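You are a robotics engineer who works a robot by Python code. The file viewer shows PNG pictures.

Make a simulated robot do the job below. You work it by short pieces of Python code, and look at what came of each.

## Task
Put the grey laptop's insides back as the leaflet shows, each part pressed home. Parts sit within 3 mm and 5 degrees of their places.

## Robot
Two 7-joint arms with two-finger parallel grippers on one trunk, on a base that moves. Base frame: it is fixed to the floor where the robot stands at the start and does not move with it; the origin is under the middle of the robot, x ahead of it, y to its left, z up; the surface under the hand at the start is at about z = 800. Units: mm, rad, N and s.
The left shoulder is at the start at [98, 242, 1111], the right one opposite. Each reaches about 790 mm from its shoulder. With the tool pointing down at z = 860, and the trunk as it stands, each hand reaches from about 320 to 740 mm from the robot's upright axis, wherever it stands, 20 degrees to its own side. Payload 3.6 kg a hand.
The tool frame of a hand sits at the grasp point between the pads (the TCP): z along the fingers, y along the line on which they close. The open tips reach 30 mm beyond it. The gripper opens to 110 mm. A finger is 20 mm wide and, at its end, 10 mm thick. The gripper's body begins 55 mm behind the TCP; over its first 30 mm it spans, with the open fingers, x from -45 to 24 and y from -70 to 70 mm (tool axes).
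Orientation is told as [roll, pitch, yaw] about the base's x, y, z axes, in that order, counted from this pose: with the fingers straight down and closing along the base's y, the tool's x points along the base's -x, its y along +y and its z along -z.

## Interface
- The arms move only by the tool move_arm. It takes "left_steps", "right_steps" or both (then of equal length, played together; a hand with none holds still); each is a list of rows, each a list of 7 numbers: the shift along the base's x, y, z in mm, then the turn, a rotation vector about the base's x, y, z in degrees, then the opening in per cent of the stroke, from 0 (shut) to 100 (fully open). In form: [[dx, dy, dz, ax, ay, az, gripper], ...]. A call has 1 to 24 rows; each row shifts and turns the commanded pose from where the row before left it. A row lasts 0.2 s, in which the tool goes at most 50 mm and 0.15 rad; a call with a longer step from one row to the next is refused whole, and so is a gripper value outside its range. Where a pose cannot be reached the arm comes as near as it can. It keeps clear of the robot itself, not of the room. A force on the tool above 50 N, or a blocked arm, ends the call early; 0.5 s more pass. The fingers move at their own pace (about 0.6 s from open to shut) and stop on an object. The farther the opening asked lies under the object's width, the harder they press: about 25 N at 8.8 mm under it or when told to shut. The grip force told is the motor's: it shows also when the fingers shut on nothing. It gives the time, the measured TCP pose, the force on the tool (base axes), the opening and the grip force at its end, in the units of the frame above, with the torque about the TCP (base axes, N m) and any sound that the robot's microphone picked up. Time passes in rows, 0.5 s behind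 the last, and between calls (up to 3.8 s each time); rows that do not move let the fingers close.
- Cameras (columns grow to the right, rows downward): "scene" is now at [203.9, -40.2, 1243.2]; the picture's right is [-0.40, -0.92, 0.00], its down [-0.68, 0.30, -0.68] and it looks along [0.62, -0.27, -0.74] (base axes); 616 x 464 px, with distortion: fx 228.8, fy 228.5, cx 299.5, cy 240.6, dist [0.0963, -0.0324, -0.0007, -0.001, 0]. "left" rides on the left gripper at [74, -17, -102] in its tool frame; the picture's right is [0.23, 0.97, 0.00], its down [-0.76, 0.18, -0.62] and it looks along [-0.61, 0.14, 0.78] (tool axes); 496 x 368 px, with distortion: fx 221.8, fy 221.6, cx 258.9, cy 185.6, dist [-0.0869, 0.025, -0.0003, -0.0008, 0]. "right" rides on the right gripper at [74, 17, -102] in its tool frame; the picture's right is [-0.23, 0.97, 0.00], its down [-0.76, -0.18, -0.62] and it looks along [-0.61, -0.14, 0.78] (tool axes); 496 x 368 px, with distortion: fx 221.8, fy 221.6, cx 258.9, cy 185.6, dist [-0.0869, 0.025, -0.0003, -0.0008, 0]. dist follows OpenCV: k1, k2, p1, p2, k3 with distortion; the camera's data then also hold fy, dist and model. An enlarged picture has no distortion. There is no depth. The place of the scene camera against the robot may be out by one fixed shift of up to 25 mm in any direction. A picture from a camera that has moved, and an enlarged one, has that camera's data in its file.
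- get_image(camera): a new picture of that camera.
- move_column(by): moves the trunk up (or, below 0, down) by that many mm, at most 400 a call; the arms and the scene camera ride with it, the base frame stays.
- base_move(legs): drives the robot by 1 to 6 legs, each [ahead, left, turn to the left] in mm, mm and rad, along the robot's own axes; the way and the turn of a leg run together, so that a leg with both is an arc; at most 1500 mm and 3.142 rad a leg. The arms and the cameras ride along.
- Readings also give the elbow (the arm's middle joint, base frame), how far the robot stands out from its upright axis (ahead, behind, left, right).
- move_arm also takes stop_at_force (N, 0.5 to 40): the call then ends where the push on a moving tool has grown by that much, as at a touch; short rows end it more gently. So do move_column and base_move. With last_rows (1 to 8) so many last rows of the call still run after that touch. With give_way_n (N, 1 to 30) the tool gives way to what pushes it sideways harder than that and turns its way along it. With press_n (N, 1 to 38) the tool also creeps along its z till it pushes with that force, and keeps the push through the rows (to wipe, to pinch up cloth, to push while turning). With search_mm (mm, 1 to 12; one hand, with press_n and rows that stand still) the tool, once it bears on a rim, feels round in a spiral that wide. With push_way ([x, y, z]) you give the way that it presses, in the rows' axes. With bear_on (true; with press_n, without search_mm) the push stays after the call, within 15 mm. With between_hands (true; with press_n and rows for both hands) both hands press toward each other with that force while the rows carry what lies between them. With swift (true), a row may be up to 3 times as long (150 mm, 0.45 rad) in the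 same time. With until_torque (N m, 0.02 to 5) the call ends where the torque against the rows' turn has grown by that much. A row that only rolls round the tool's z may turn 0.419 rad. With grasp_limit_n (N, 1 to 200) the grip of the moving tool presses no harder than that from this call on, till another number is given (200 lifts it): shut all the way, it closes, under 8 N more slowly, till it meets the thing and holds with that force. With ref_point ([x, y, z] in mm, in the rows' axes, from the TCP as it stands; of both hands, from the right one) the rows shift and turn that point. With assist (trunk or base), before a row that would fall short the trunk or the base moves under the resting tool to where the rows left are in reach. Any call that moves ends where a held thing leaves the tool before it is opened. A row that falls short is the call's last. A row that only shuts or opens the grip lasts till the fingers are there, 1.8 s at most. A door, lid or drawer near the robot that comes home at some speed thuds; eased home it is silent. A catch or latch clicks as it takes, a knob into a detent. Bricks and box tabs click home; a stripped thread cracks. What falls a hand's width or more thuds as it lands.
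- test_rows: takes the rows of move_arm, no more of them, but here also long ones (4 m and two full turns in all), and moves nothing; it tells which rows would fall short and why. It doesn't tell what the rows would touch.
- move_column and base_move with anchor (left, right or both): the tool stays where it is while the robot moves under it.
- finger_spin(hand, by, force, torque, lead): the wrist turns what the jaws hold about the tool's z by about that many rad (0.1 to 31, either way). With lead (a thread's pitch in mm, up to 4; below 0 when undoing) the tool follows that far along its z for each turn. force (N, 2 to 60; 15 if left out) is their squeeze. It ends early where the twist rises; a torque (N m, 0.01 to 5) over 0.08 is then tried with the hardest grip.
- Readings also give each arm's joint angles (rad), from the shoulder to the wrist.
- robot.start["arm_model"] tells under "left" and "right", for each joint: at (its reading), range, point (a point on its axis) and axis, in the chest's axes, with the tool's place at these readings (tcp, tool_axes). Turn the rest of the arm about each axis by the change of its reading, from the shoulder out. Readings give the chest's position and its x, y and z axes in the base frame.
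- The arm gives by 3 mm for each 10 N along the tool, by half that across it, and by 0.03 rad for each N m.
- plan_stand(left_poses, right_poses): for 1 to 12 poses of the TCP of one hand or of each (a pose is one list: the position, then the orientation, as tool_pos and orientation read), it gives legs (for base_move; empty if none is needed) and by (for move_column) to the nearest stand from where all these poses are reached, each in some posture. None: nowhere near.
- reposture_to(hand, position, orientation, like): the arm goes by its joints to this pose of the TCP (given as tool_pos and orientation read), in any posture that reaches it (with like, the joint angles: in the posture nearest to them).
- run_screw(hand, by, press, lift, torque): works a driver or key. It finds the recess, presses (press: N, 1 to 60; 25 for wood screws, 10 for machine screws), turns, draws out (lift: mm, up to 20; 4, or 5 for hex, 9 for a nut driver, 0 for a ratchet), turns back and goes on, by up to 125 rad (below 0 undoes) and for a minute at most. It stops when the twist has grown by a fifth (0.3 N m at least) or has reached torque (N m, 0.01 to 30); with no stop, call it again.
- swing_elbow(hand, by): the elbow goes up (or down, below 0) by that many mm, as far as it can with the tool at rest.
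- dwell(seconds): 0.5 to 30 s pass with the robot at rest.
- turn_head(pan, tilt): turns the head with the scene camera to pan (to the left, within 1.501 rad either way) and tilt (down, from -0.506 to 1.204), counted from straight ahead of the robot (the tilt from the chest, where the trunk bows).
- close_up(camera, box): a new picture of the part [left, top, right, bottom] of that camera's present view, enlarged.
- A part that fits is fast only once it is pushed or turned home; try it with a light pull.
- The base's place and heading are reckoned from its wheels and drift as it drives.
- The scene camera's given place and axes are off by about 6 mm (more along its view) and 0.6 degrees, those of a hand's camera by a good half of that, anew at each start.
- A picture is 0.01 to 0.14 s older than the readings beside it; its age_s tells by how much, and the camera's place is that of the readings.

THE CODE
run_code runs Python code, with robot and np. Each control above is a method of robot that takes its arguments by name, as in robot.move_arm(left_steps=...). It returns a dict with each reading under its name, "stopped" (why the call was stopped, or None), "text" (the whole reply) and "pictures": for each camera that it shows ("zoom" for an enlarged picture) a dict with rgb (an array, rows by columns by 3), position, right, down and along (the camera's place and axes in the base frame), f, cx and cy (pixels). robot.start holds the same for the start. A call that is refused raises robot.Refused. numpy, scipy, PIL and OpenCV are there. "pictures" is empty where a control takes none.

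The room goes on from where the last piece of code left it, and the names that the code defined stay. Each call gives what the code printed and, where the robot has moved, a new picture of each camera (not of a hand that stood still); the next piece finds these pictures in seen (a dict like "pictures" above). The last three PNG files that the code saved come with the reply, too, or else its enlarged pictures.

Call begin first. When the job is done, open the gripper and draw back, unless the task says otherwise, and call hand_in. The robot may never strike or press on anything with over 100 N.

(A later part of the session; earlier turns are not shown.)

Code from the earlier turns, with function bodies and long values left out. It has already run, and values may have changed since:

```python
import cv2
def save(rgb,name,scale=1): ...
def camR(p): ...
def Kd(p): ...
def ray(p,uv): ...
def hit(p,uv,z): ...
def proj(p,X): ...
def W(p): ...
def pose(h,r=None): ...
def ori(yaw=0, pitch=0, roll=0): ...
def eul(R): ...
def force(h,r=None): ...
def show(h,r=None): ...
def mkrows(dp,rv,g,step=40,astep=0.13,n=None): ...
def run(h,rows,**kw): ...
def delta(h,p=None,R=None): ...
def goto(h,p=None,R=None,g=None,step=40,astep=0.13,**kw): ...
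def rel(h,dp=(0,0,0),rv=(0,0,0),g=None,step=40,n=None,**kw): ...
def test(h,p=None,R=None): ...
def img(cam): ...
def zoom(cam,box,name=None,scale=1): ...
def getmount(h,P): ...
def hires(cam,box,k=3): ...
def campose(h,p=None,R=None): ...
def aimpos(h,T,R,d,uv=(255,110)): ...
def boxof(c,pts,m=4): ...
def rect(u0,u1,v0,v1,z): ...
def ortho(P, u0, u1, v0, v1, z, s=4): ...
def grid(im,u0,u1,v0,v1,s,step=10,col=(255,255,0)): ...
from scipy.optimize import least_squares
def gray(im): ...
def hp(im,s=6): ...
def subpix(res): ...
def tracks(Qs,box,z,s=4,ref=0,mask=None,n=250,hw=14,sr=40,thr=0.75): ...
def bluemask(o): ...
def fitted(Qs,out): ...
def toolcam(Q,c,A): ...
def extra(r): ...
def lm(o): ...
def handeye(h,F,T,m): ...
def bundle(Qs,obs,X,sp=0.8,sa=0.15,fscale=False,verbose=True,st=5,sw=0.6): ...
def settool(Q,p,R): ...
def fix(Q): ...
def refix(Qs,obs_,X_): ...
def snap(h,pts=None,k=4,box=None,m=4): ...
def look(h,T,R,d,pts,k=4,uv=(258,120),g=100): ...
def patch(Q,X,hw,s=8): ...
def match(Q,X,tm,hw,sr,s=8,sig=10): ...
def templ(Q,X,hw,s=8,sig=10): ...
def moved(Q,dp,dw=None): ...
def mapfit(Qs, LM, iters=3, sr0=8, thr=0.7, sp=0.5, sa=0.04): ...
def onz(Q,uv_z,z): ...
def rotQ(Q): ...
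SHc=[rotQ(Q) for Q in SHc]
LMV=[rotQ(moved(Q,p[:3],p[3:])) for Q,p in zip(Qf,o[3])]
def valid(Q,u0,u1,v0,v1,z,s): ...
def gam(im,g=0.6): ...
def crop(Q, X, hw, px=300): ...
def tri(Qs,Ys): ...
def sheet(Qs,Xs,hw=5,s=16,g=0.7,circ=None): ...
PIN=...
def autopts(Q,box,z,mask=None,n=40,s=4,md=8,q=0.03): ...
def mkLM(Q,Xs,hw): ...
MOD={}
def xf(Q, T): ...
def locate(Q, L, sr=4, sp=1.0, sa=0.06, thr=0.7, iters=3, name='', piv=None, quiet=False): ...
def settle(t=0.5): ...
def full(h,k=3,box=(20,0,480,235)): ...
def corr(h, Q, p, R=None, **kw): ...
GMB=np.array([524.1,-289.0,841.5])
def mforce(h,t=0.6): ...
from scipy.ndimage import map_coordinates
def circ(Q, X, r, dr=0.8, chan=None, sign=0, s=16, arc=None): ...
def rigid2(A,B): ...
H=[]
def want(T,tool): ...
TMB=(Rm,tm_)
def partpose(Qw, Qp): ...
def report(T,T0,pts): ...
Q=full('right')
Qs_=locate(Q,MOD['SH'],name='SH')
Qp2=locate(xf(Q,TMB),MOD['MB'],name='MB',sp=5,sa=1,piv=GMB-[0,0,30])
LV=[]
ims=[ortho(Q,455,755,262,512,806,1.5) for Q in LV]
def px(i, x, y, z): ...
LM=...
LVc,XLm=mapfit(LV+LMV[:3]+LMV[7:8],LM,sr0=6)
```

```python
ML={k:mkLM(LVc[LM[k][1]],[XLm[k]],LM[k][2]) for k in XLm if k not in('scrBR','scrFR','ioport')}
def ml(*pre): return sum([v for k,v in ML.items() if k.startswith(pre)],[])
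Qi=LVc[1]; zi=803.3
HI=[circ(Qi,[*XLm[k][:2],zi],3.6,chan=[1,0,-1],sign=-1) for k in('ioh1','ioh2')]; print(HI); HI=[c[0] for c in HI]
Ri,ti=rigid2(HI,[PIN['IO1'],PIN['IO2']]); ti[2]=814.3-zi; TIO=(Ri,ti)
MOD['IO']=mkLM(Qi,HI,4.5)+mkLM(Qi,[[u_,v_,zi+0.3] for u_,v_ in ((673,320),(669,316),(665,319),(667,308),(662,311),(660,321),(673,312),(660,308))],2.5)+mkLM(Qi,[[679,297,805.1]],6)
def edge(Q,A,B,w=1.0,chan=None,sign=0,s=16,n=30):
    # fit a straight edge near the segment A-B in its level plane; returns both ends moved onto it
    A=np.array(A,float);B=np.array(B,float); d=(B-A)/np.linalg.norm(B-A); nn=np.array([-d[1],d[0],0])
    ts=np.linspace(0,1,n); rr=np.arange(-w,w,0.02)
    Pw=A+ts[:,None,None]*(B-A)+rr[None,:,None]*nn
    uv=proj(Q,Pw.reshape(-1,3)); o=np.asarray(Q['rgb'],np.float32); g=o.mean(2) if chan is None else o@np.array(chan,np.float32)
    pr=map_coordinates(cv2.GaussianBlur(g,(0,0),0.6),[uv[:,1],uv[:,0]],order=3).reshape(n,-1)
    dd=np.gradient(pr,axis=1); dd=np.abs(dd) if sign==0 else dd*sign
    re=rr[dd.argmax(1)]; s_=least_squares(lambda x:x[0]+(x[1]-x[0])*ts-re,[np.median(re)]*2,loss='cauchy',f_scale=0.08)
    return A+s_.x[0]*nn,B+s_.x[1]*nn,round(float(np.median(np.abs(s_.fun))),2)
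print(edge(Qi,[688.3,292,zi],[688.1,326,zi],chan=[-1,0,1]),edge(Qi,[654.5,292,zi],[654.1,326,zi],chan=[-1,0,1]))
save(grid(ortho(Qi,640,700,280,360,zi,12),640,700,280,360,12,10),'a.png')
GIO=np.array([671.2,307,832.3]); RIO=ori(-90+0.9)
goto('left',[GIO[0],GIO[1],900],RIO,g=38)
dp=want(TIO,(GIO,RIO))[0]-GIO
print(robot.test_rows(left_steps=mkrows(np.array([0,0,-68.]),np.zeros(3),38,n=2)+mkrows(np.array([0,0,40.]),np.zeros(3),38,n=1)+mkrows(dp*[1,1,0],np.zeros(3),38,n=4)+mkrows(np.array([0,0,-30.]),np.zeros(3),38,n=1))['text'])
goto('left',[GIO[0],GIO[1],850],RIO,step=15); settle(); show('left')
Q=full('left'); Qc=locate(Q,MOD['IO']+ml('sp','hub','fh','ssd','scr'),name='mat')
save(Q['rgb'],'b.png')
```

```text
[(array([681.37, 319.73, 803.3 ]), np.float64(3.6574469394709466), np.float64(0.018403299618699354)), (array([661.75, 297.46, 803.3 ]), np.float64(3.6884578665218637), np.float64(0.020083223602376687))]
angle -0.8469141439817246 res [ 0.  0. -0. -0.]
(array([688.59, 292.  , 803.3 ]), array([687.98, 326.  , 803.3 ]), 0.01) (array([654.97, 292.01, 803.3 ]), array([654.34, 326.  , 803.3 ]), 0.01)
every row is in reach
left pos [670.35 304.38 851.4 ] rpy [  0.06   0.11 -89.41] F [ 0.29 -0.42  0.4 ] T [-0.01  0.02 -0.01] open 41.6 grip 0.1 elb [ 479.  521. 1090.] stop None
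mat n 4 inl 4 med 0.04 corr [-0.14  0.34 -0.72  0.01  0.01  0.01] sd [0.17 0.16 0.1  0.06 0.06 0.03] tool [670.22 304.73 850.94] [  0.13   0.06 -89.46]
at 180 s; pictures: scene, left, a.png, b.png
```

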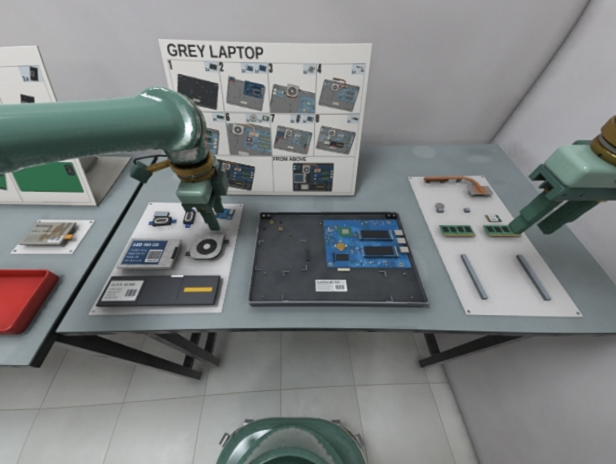

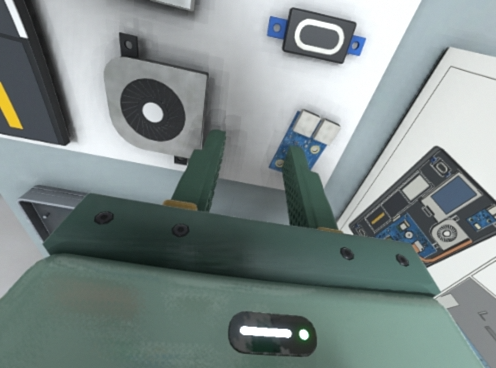

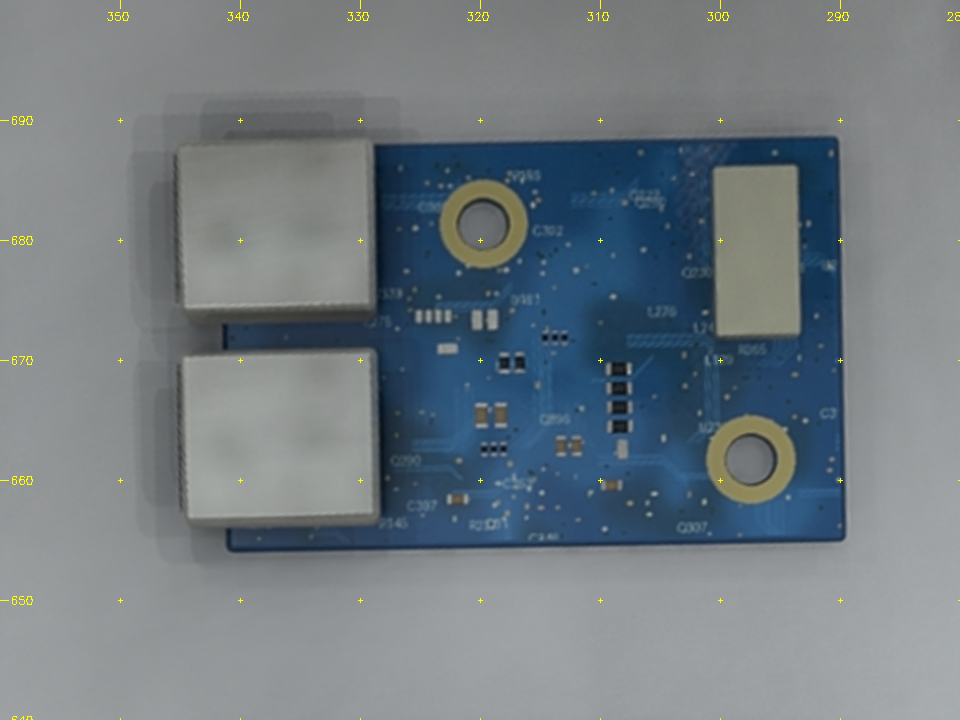

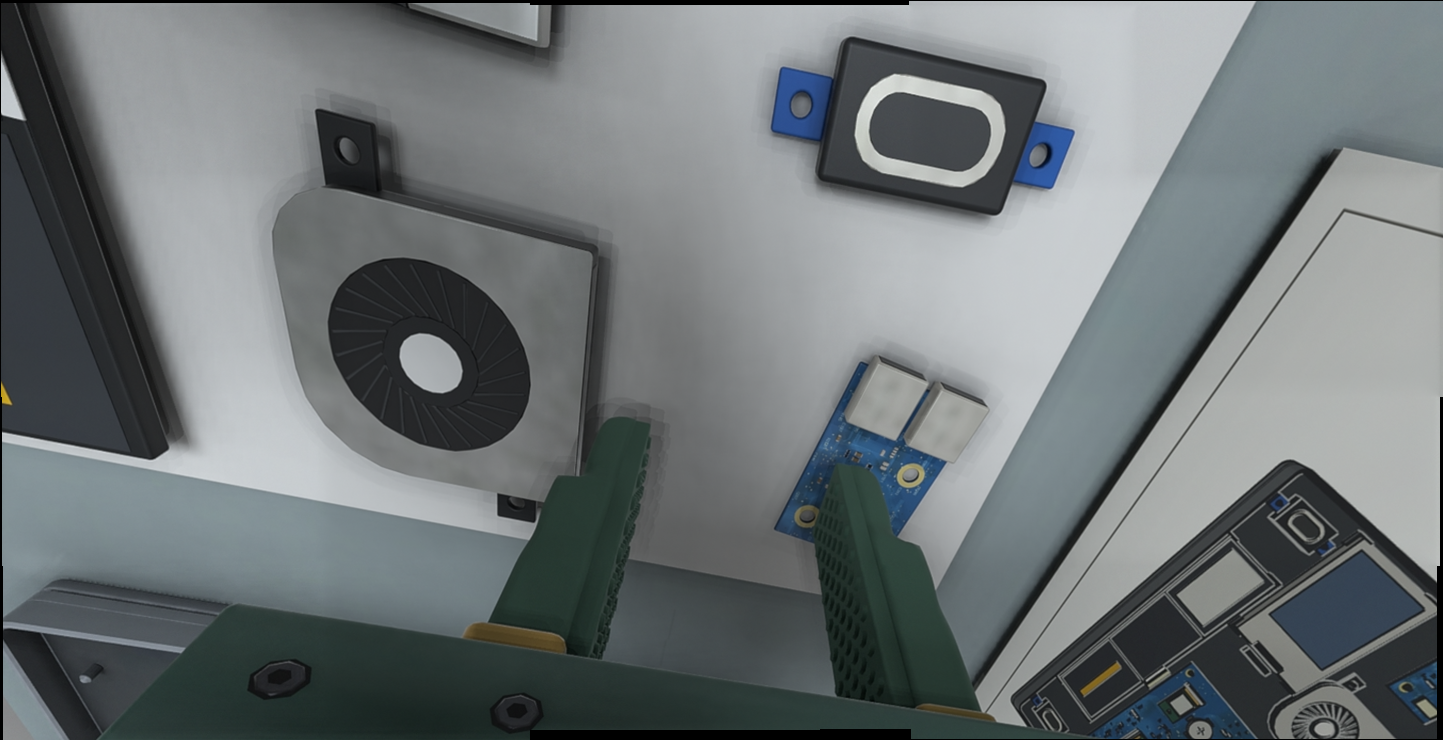

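```python
print(Qc['used'])
save(grid(ortho(Qc,640,745,262,362,zi,8),640,745,262,362,8,10),'a.png')
rel('left',[0,0,40]); settle(); show('left')
Q=full('left',4); Qc=locate(Q,ml('sp','hub','fh','ssd','scr','bat'),name='mat')
save(grid(ortho(Qc,640,745,262,362,zi,8),640,745,262,362,8,10),'b.png')
Z=zoom('scene',[130,180,280,290],'c.png',1.8)
```

```text
[[689.11 377.36 810.23]
 [714.69 379.96 804.36]
 [665.73 376.51 803.59]
 [599.6  314.83 816.81]]
left pos [669.68 305.39 890.7 ] rpy [  0.06   0.11 -89.41] F [ 0.25 -0.32  0.5 ] T [-0.02 -0.04  0.02] open 41.6 grip 0.1 elb [ 480.  525. 1118.] stop None
mat n 6 inl 6 med 0.03 corr [ 0.76 -0.79 -0.   -0.01  0.01  0.01] sd [0.17 0.18 0.11 0.05 0.04 0.02] tool [670.45 304.8  890.31] [  0.06   0.04 -89.45]
at 181 s; pictures: scene, left, a.png, b.png, c.png
```

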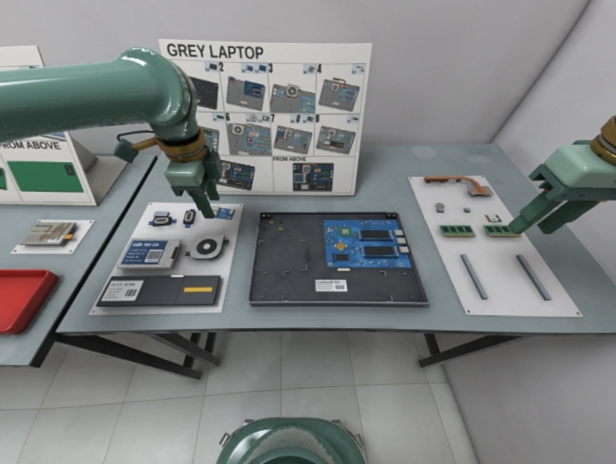

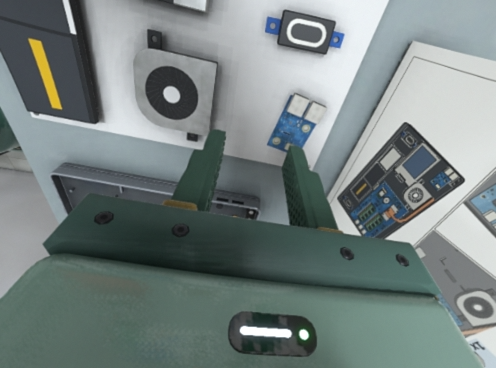

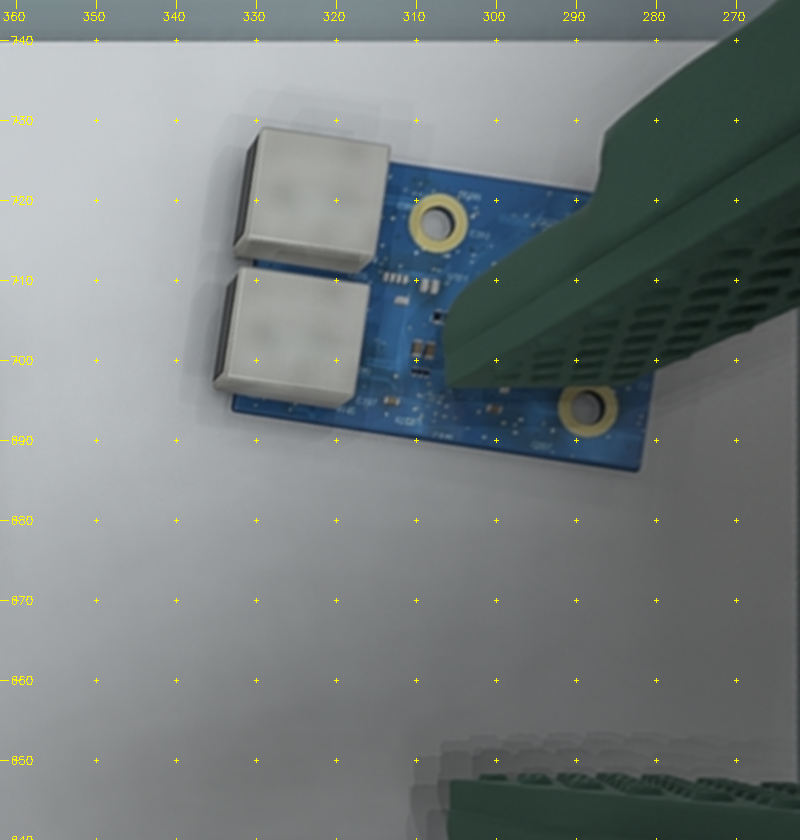

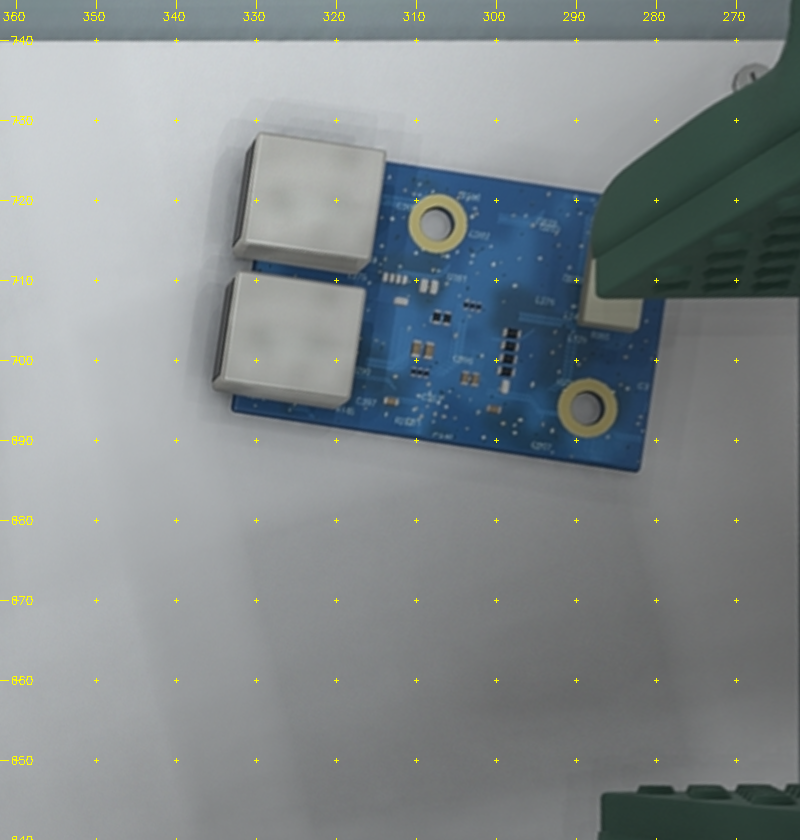

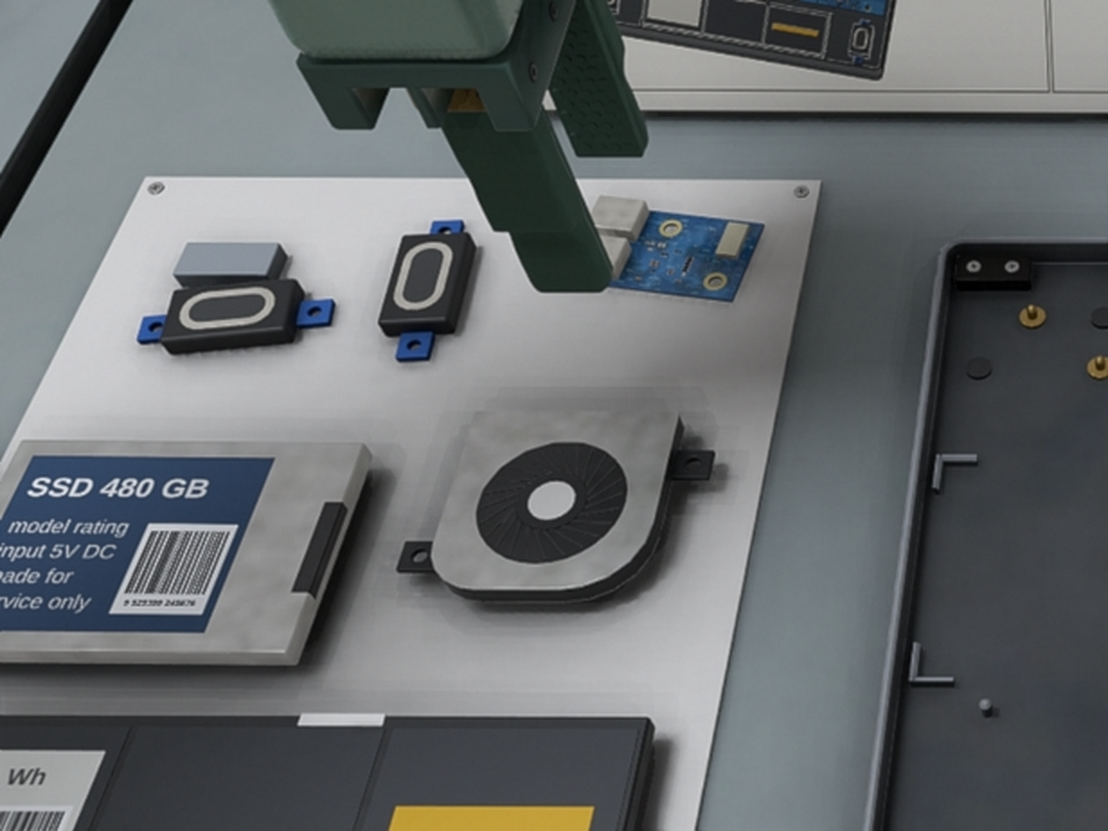

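```python
Hn=[circ(Qc,X_,3.6,chan=[1,0,-1],sign=-1)[0] for X_ in ([717.1,307.3,zi],[694.1,288.5,zi])]; print(Hn)
Tn=rigid2(HI,Hn)
GIO=np.array([671.45,307,832.3]); RIO=ori(-90+1.04)
pg,Rg=want(Tn,(GIO,RIO)); print(pg,eul(Rg))
corr('left',Qc,[pg[0],pg[1],880],Rg); rel('left',[0,0,-32],step=10); settle(); show('left')
Q=full('left',4); Qp=locate(xf(Q,Tn),MOD['IO'],name='IO',thr=0.6); Qc=locate(Q,ml('sp','hub','fh','ssd','scr','bat'),name='mat')
save(Q['rgb'],'a.png',0.75)
```

```text
[array([717.12, 307.33, 803.3 ]), array([694.06, 288.62, 803.3 ])]
angle -9.55186148556101 res [-0. -0.  0.  0.]
[705.21 296.42 832.3 ] [  0.     0.   -98.51]
corr [ 34.76  -8.38 -10.31] [-0.04  0.06 -9.06]
left pos [705.69 297.8  848.9 ] rpy [ -0.17   0.17 -98.47] F [-1.08 -0.04  0.  ] T [ 0.04  0.02 -0.01] open 41.6 grip 0.0 elb [ 495.  494. 1078.] stop None
IO n 11 inl 11 med 0.03 corr [-0.24 -0.62 -0.35 -0.01  0.   -0.01] sd [0.17 0.2  0.33 0.06 0.06 0.05] tool [671.89 306.59 848.42] [ -0.11   0.09 -88.86]
mat only 1 landmarks
at 184 s; pictures: scene, left, a.png
```

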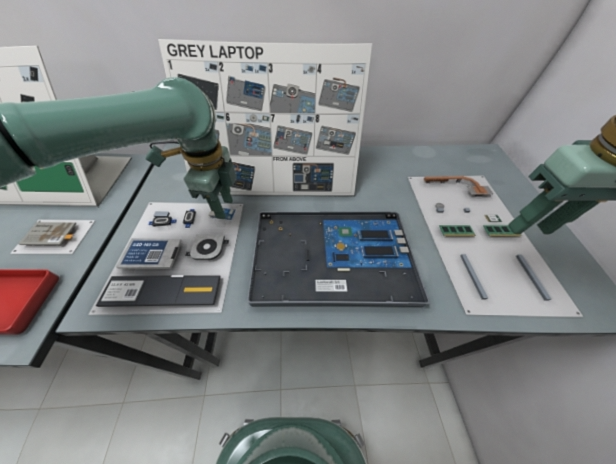

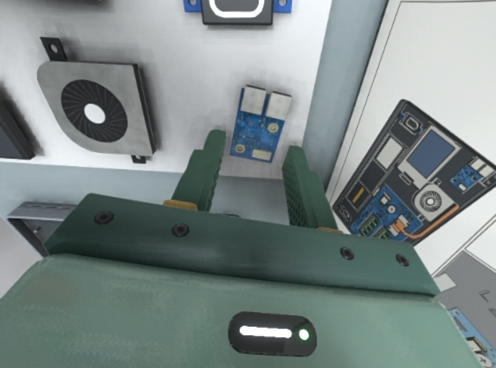

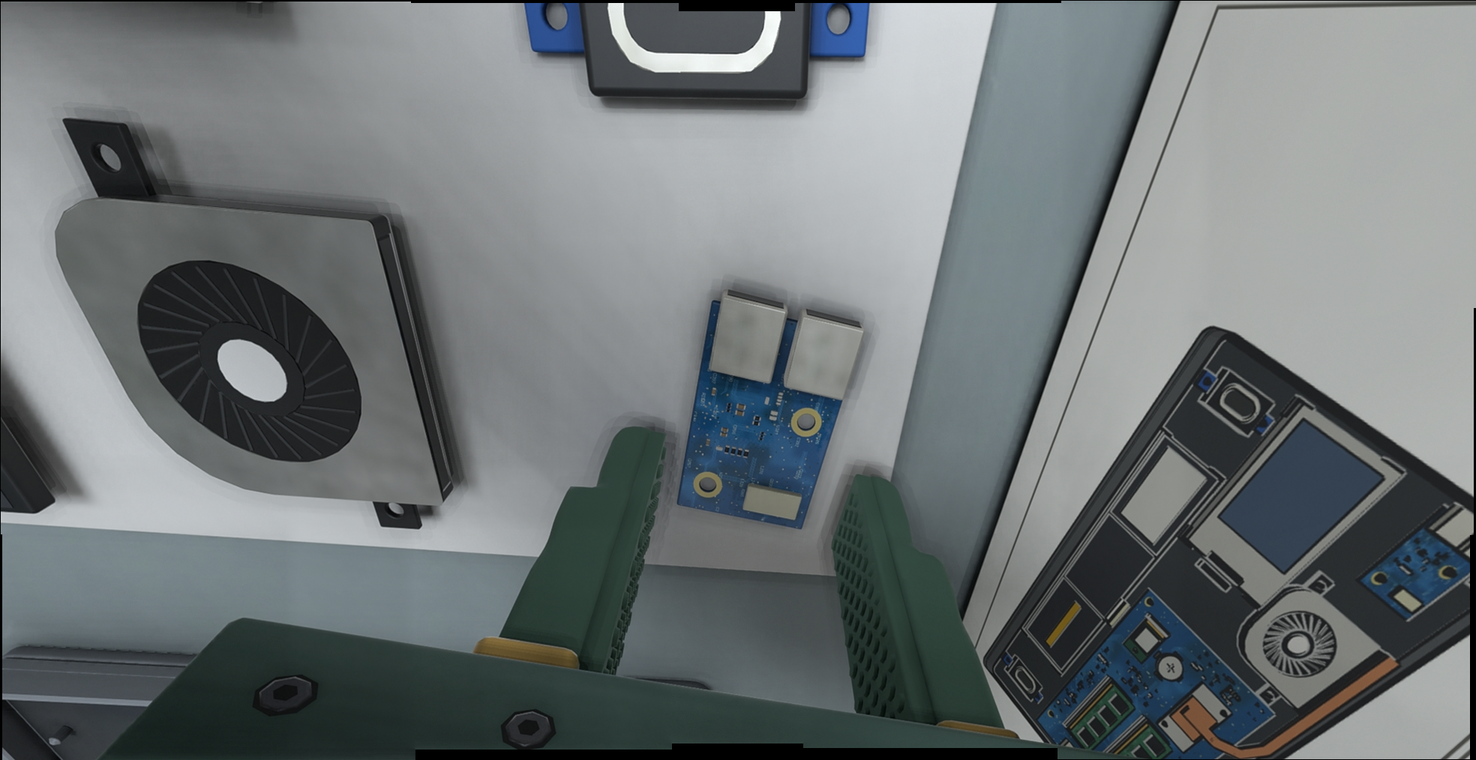

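```python
def inw(Qp,T):
    # a camera located in the part frame, taken to the world
    R,t=T; return xf(Qp,(R.T,-R.T@t))
def nsnap(h,T,pts,k=5,m=6):
    pts=np.array(pts,float)@T[0].T+T[1]; return snap(h,pts,k=k,m=m)
IOB=rect(652,690,288,346,805)
corr('left',inw(Qp,Tn),[pg[0],pg[1],835.5],Rg,step=4,stop_at_force=3); settle()
Q=nsnap('left',Tn,IOB); Qp=locate(xf(Q,Tn),MOD['IO'],name='IO',thr=0.6)
assert np.linalg.norm(Qp['tool'][0][:2]-GIO[:2])<2
corr('left',inw(Qp,Tn),[pg[0],pg[1],829],Rg,step=0.3,stop_at_force=2.5); print(mforce('left')); show('left')
Q=nsnap('left',Tn,IOB); Qp=locate(xf(Q,Tn),MOD['IO'],name='IO',thr=0.6)
r=rel('left',g=0,n=8,grasp_limit_n=12); show('left'); print(mforce('left'))
Q=nsnap('left',Tn,IOB); Qp=locate(xf(Q,Tn),MOD['IO'],name='IO',thr=0.6)
r=rel('left',[0,0,4],n=6); print(mforce('left',1.0)); show('left')
Q=nsnap('left',Tn,IOB); Qp=locate(xf(Q,Tn),MOD['IO'],name='IO',thr=0.6,sp=5,sa=1,sr=5,piv=GIO-[0,0,30]); print(Q['tool'][0])
save(Q['rgb'],'a.png',1.5)
```

```text
corr [ -0.37   0.47 -12.92] [-0.1 -0.1 -0.1]
IO n 11 inl 11 med 0.05 corr [ 0.38 -0.85 -0.38 -0.01 -0.    0.01] sd [0.16 0.2  0.33 0.06 0.06 0.06] tool [671.16 307.75 835.49] [ -0.08   0.09 -88.91]
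corr [ 0.16 -0.79 -6.49] [-0.1  -0.06 -0.05]
  >> stopped in row 17 (left hand): the force on the tool changed by as much as was asked; the commanded pose now lies on the row's line, as far along as the tool got
STOPPED stopped in row 17 (left hand): the force on the tool changed by as much as was asked; the commanded pose now lies on the row's line, as far along as the tool got
[ 0.01 -0.04  1.34]
left pos [706.13 297.56 832.6 ] rpy [ -0.11   0.06 -98.47] F [-0.17  0.14  1.6 ] T [-0.07  0.01  0.01] open 41.6 grip 0.7 elb [ 495.  489. 1071.] stop None
IO n 11 inl 11 med 0.04 corr [-0.13 -0.47 -0.09 -0.01  0.    0.  ] sd [0.16 0.2  0.32 0.06 0.06 0.05] tool [671.5  307.23 832.06] [ -0.01   0.02 -88.9 ]
left pos [706.63 297.67 832.3 ] rpy [  0.    -0.4  -98.81] F [ 1.25 -0.1   1.2 ] T [0.05 0.02 0.02] open 33.7 grip 12.3 elb [ 496.  490. 1071.] stop None
[ 0.15 -0.04  1.68]
IO n 11 inl 11 med 0.06 corr [-0.08 -1.39  0.18 -0.01  0.01  0.01] sd [0.16 0.21 0.34 0.06 0.06 0.06] tool [671.7  307.04 831.82] [ -0.03  -0.33 -89.26]
[ 0.01 -0.06 -0.09]
left pos [704.35 297.86 835.7 ] rpy [  0.    -0.4  -98.81] F [ 0.43 -0.47  0.  ] T [0.   0.02 0.01] open 33.7 grip 12.1 elb [ 492.  493. 1069.] stop None
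IO n 11 inl 11 med 0.04 corr [ 1.23 -0.45 -3.66 -0.05 -0.04  0.28] sd [0.07 0.24 0.39 0.49 0.53 0.21] tool [671.68 307.21 832.02] [  0.05  -0.49 -88.98]
[704.36 297.21 835.69]
at 196 s; pictures: scene, left, a.png
```

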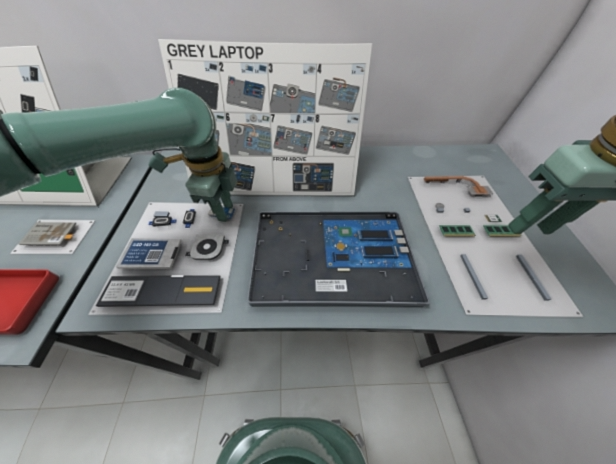

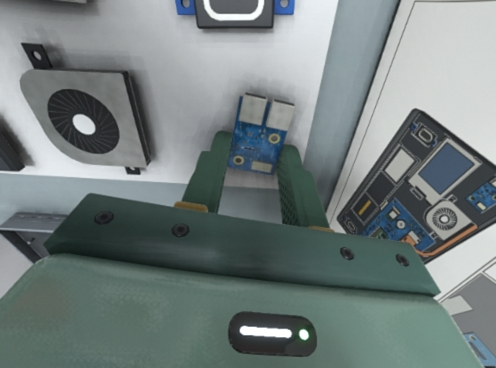

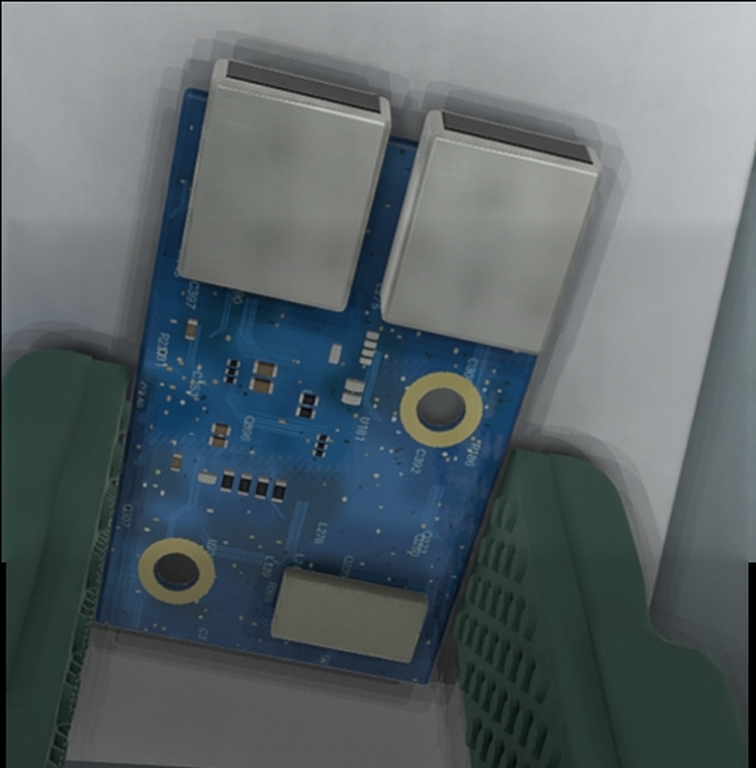

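```python
def tfLM(L,T): return [(T[0]@X_+T[1],tm,hw) for X_,tm,hw in L]
TMBs=(TMB[0],TMB[1]+[-0.08,-0.03,0.35])
MOD['MBs']=tfLM(MOD['MB'],TMBs)
MOD['SH']+=mkLM(SHc[5],[[*PIN['F1'],816.6]],2)+mkLM(SHc[5],[[651.8,198.3,812.5],[671.6,161.4,812.5]],5)+mkLM(SHc[0],[[592,100.5,815.5],[569,100.5,815.5]],4)
TIO=(TIO[0],np.r_[TIO[1][:2],814.4-zi])
hold=(np.array([671.68,307.15,832.0]),ori(-89.0,-0.3,0.0))
pw,Rw=want(TIO,hold); print(pw,eul(Rw))
rel('left',[0,0,30],step=8)
goto('left',[pw[0],pw[1],866],Rw,step=15); settle(); show('left')
Q=full('left',4); Qs_=locate(Q,MOD['SH']+MOD['MBs'],name='SH')
def held(Q,hold):
    # the picture in the held part's frame, by the last known hold
    return settool(dict(Q),*hold)
Qp=locate(held(Q,hold),MOD['IO'],name='IO',thr=0.6,sp=0.3,sa=0.3,piv=GIO-[0,0,30])
save(Q['rgb'],'a.png',0.75)
```

```text
[662.19 171.24 843.1 ] [  0.    -0.3  -89.85]
left pos [662.88 172.07 867.  ] rpy [  0.06  -0.34 -89.53] F [ 0.55 -0.74  0.  ] T [-0.03 -0.01 -0.01] open 33.7 grip 12.3 elb [ 513.  420. 1096.] stop None
SH n 10 inl 10 med 0.04 corr [-0.15 -0.8  -0.3  -0.03 -0.03 -0.18] sd [0.14 0.11 0.11 0.04 0.04 0.02] tool [662.37 170.37 866.29] [  0.11  -0.39 -89.75]
IO n 11 inl 11 med 0.07 corr [ 0.04 -0.02  0.   -0.   -0.02 -0.05] sd [0.04 0.12 0.21 0.26 0.27 0.15] tool [671.7  307.13 832.  ] [  0.02  -0.3  -89.05]
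at 199 s; pictures: scene, left, a.png
```

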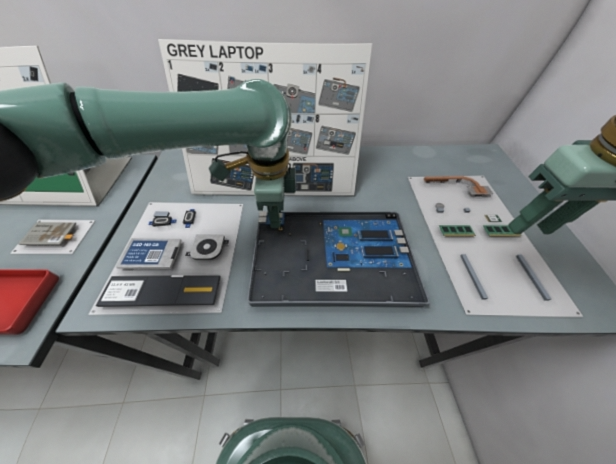

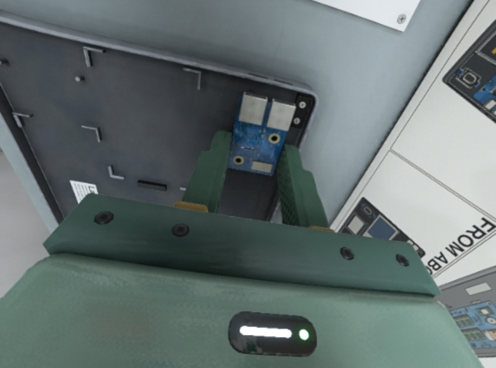

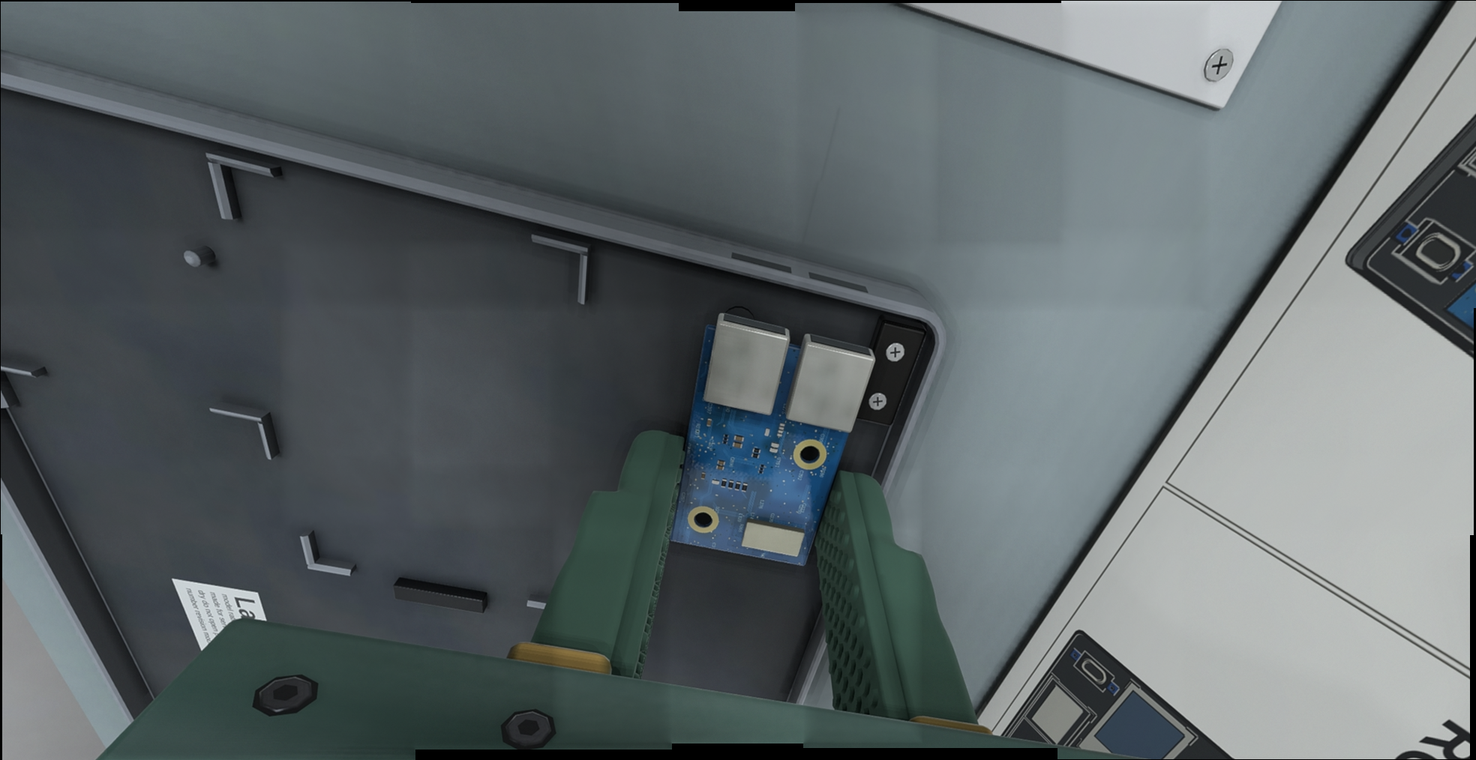

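```python
SA=[0.05,0.05,0.2]
def steps(h,Qs_,pw,Rw,L,dzs,k=3,box=(20,0,480,235)):
    for dz in dzs:
        r=corr(h,Qs_,[pw[0],pw[1],pw[2]+dz],Rw,step=3,stop_at_force=3)
        st=r['stopped']; settle()
        Q=full(h,k,box); Qs_=locate(Q,L,name='SH',sa=SA); print('   err',Qs_['tool'][0]-pw)
        if st: break
    return Q,Qs_
Q,Qs_=steps('left',Qs_,pw,Rw,MOD['SH'],[12,5.5,5],k=4)
Qp=locate(held(Q,hold),MOD['IO'],name='IO',thr=0.6,sp=0.3,sa=0.3,piv=GIO-[0,0,30])
save(Q['rgb'][300:900,700:1400],'a.png',1.5)
```

```text
corr [ -0.17   0.87 -11.19] [ 0.09  0.11 -0.1 ]
SH n 7 inl 7 med 0.04 corr [-0.02 -0.45  0.6  -0.04  0.02 -0.27] sd [0.13 0.1  0.1  0.04 0.04 0.02] tool [662.02 170.37 855.21] [  0.06  -0.34 -89.78]
   err [-0.17 -0.87 12.11]
corr [ 0.17  0.87 -6.61] [ 0.04  0.06 -0.07]
SH n 7 inl 7 med 0.03 corr [-0.67 -0.26 -0.84 -0.   -0.01 -0.24] sd [0.13 0.1  0.09 0.04 0.04 0.02] tool [662.28 171.43 848.59] [  0.06  -0.36 -89.78]
   err [0.08 0.19 5.49]
corr [-0.08 -0.19 -0.49] [ 0.06  0.06 -0.07]
SH n 7 inl 7 med 0.07 corr [ 0.21 -1.05 -0.18 -0.05  0.01 -0.23] sd [0.13 0.1  0.11 0.04 0.04 0.02] tool [661.8  170.98 848.07] [  0.03   0.21 -89.78]
   err [-0.39 -0.27  4.97]
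IO n 11 inl 11 med 0.07 corr [ 0.03 -0.03 -0.01  0.03 -0.01 -0.08] sd [0.04 0.12 0.21 0.26 0.26 0.15] tool [671.7  307.11 831.99] [  0.01  -0.27 -89.08]
at 204 s; pictures: scene, left, a.png
```

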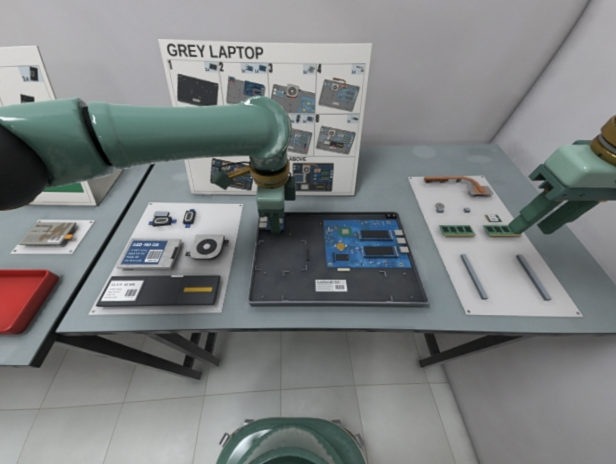

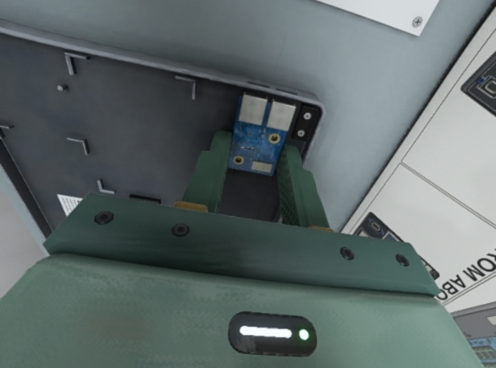

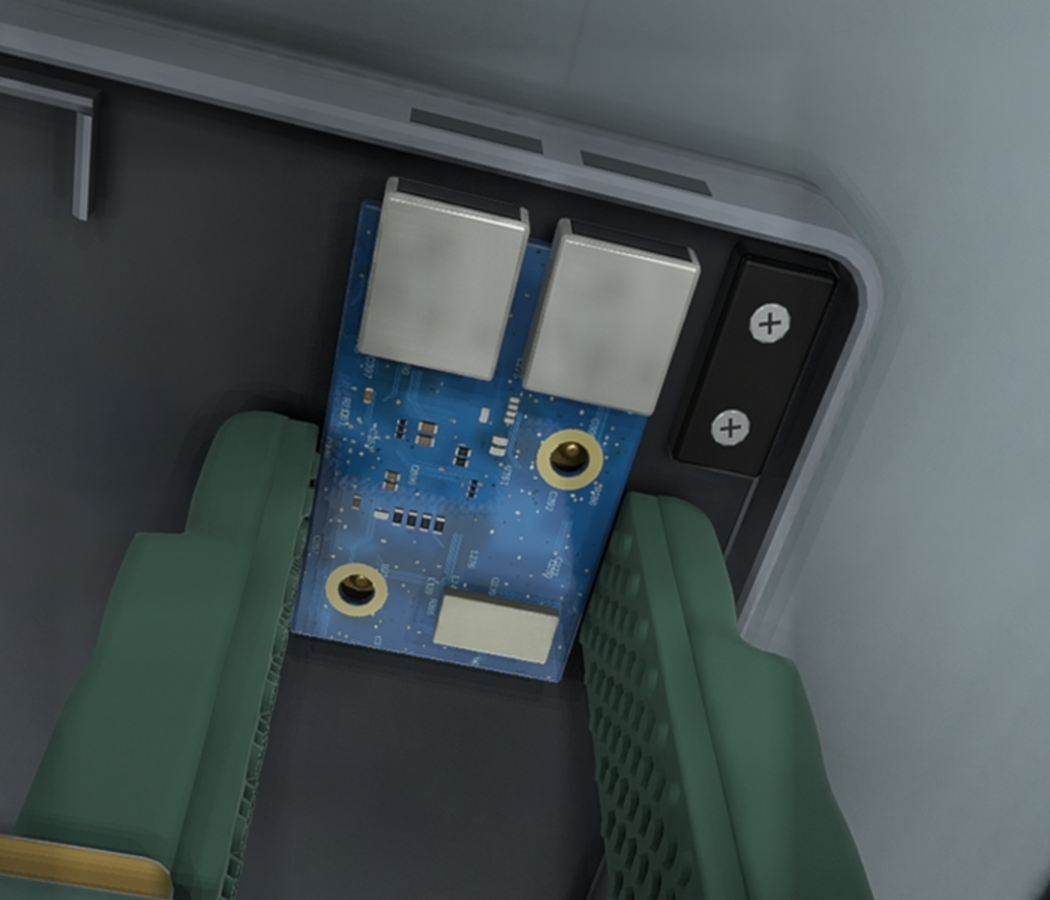

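```python
r=corr('left',Qs_,[pw[0],pw[1],pw[2]+2.5],None,step=0.35,stop_at_force=4)
if not r['stopped']: r=rel('left',[0,0,-6],n=18,stop_at_force=7)
print(mforce('left')); show('left')
Q=full('left',4); Qs_=locate(Q,MOD['SH'],name='SH',sa=SA); Qp=locate(held(Q,hold),MOD['IO'],name='IO',thr=0.6,sp=0.5,sa=0.5,piv=GIO-[0,0,30])
report(partpose(Qs_,Qp),TIO,HI)
save(Q['rgb'][300:900,700:1400],'a.png',1.5)
```

```text
corr [ 0.39  0.27 -2.47] [0. 0. 0.]
  >> heard: snap
[ 0.61 -0.41  2.82]
left pos [662.52 171.91 842.9 ] rpy [  0.11   0.17 -89.53] F [-0.06 -0.36  2.3 ] T [-0.02 -0.05 -0.05] open 33.7 grip 12.4 elb [ 513.  416. 1078.] stop None
SH n 7 inl 7 med 0.03 corr [-0.59 -0.45 -0.32 -0.04  0.02 -0.27] sd [0.13 0.1  0.09 0.04 0.04 0.02] tool [662.25 171.33 842.05] [  0.11   0.07 -89.76]
IO n 11 inl 11 med 0.06 corr [ 0.03  0.41 -0.61  0.24 -0.01 -0.03] sd [0.04 0.16 0.27 0.32 0.35 0.14] tool [671.71 307.43 831.39] [  0.01  -0.06 -89.03]
  off [[0.06, -0.11, -0.4], [0.1, -0.15, -0.49]] rot [ 0.14 -0.1   0.12]
at 210 s; pictures: scene, left, a.png
```

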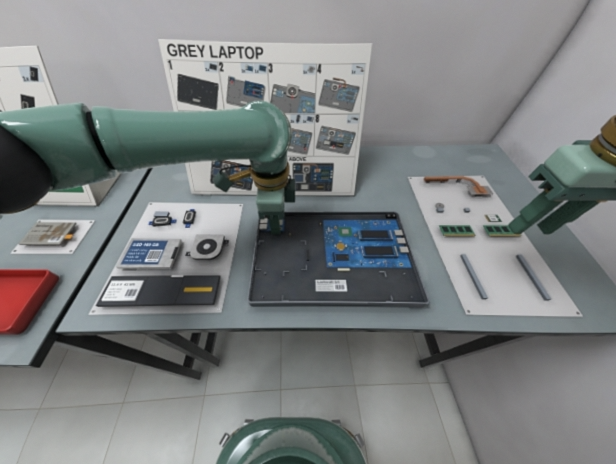

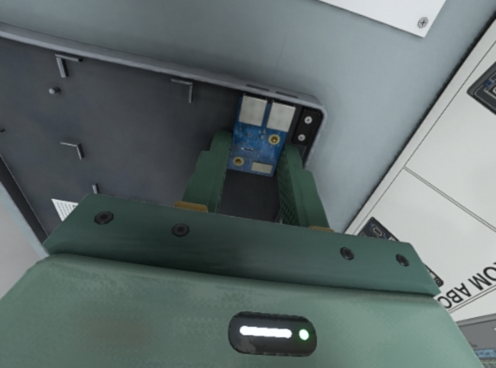

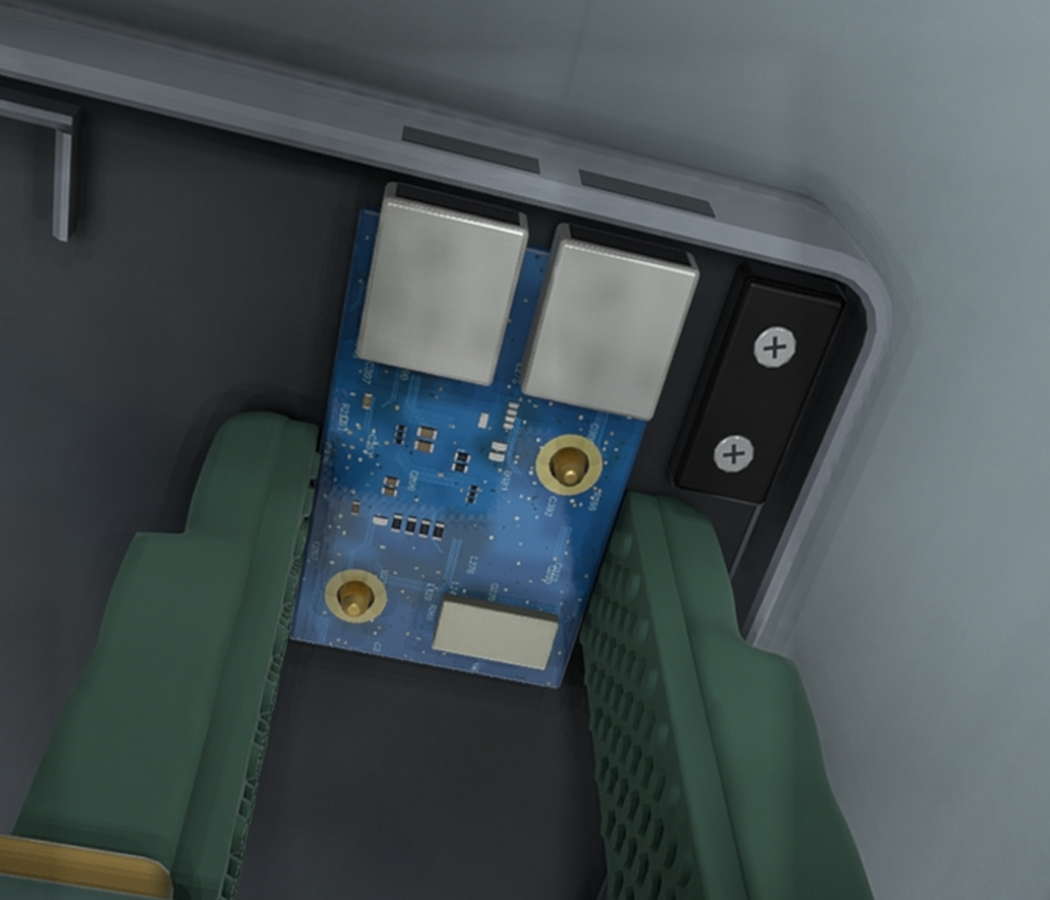

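```python
r=rel('left',[0,0,1.6],n=4); print('pull',mforce('left')); show('left')
Q=full('left',4); Qs_=locate(Q,MOD['SH'],name='SH',sa=SA); Qp=locate(held(Q,hold),MOD['IO'],name='IO',thr=0.6,sp=0.8,sa=0.5,piv=GIO-[0,0,30]); report(partpose(Qs_,Qp),TIO,HI)
rel('left',g=35,n=4); show('left')
rel('left',[0,0,45],step=8)
MOD['IOs']=tfLM(MOD['IO'],(TIO[0],TIO[1]+[0,0,-0.3]))
Qf_=LVc[2]
save(grid(ortho(Qf_,560,640,265,365,816.8,10),560,640,265,365,10,10),'a.png')
save(sheet([LVc[i] for i in (0,2,3,4,5,6)],[[584.3,350.7,810.1],[617.1,278.1,810.1],[629,345,816.8],[570,315,816.8]],hw=8,s=12),'b.png')
```

```text
pull [-1.56  0.49  1.24]
left pos [662.61 171.95 842.9 ] rpy [ -0.     0.29 -89.53] F [-1.38  0.15  2.1 ] T [0.01 0.   0.01] open 33.7 grip 12.3 elb [ 513.  415. 1081.] stop None
SH n 7 inl 7 med 0.04 corr [-0.61 -0.48 -0.32 -0.05  0.02 -0.27] sd [0.13 0.1  0.1  0.04 0.04 0.02] tool [662.34 171.28 842.03] [ -0.     0.16 -89.76]
IO n 11 inl 11 med 0.06 corr [ 0.05  0.32 -0.74  0.09 -0.04 -0.14] sd [0.04 0.18 0.32 0.36 0.38 0.17] tool [671.71 307.42 831.26] [  0.04  -0.21 -89.14]
  off [[0.04, -0.01, -0.26], [0.12, -0.09, -0.39]] rot [0.38 0.04 0.23]
left pos [663.15 173.94 841.4 ] rpy [ -0.11   0.4  -89.53] F [-0.45  0.02  0.4 ] T [ 0.01 -0.03 -0.04] open 38.3 grip 0.0 elb [ 513.  415. 1080.] stop None
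at 215 s; pictures: scene, left, a.png, b.png
```

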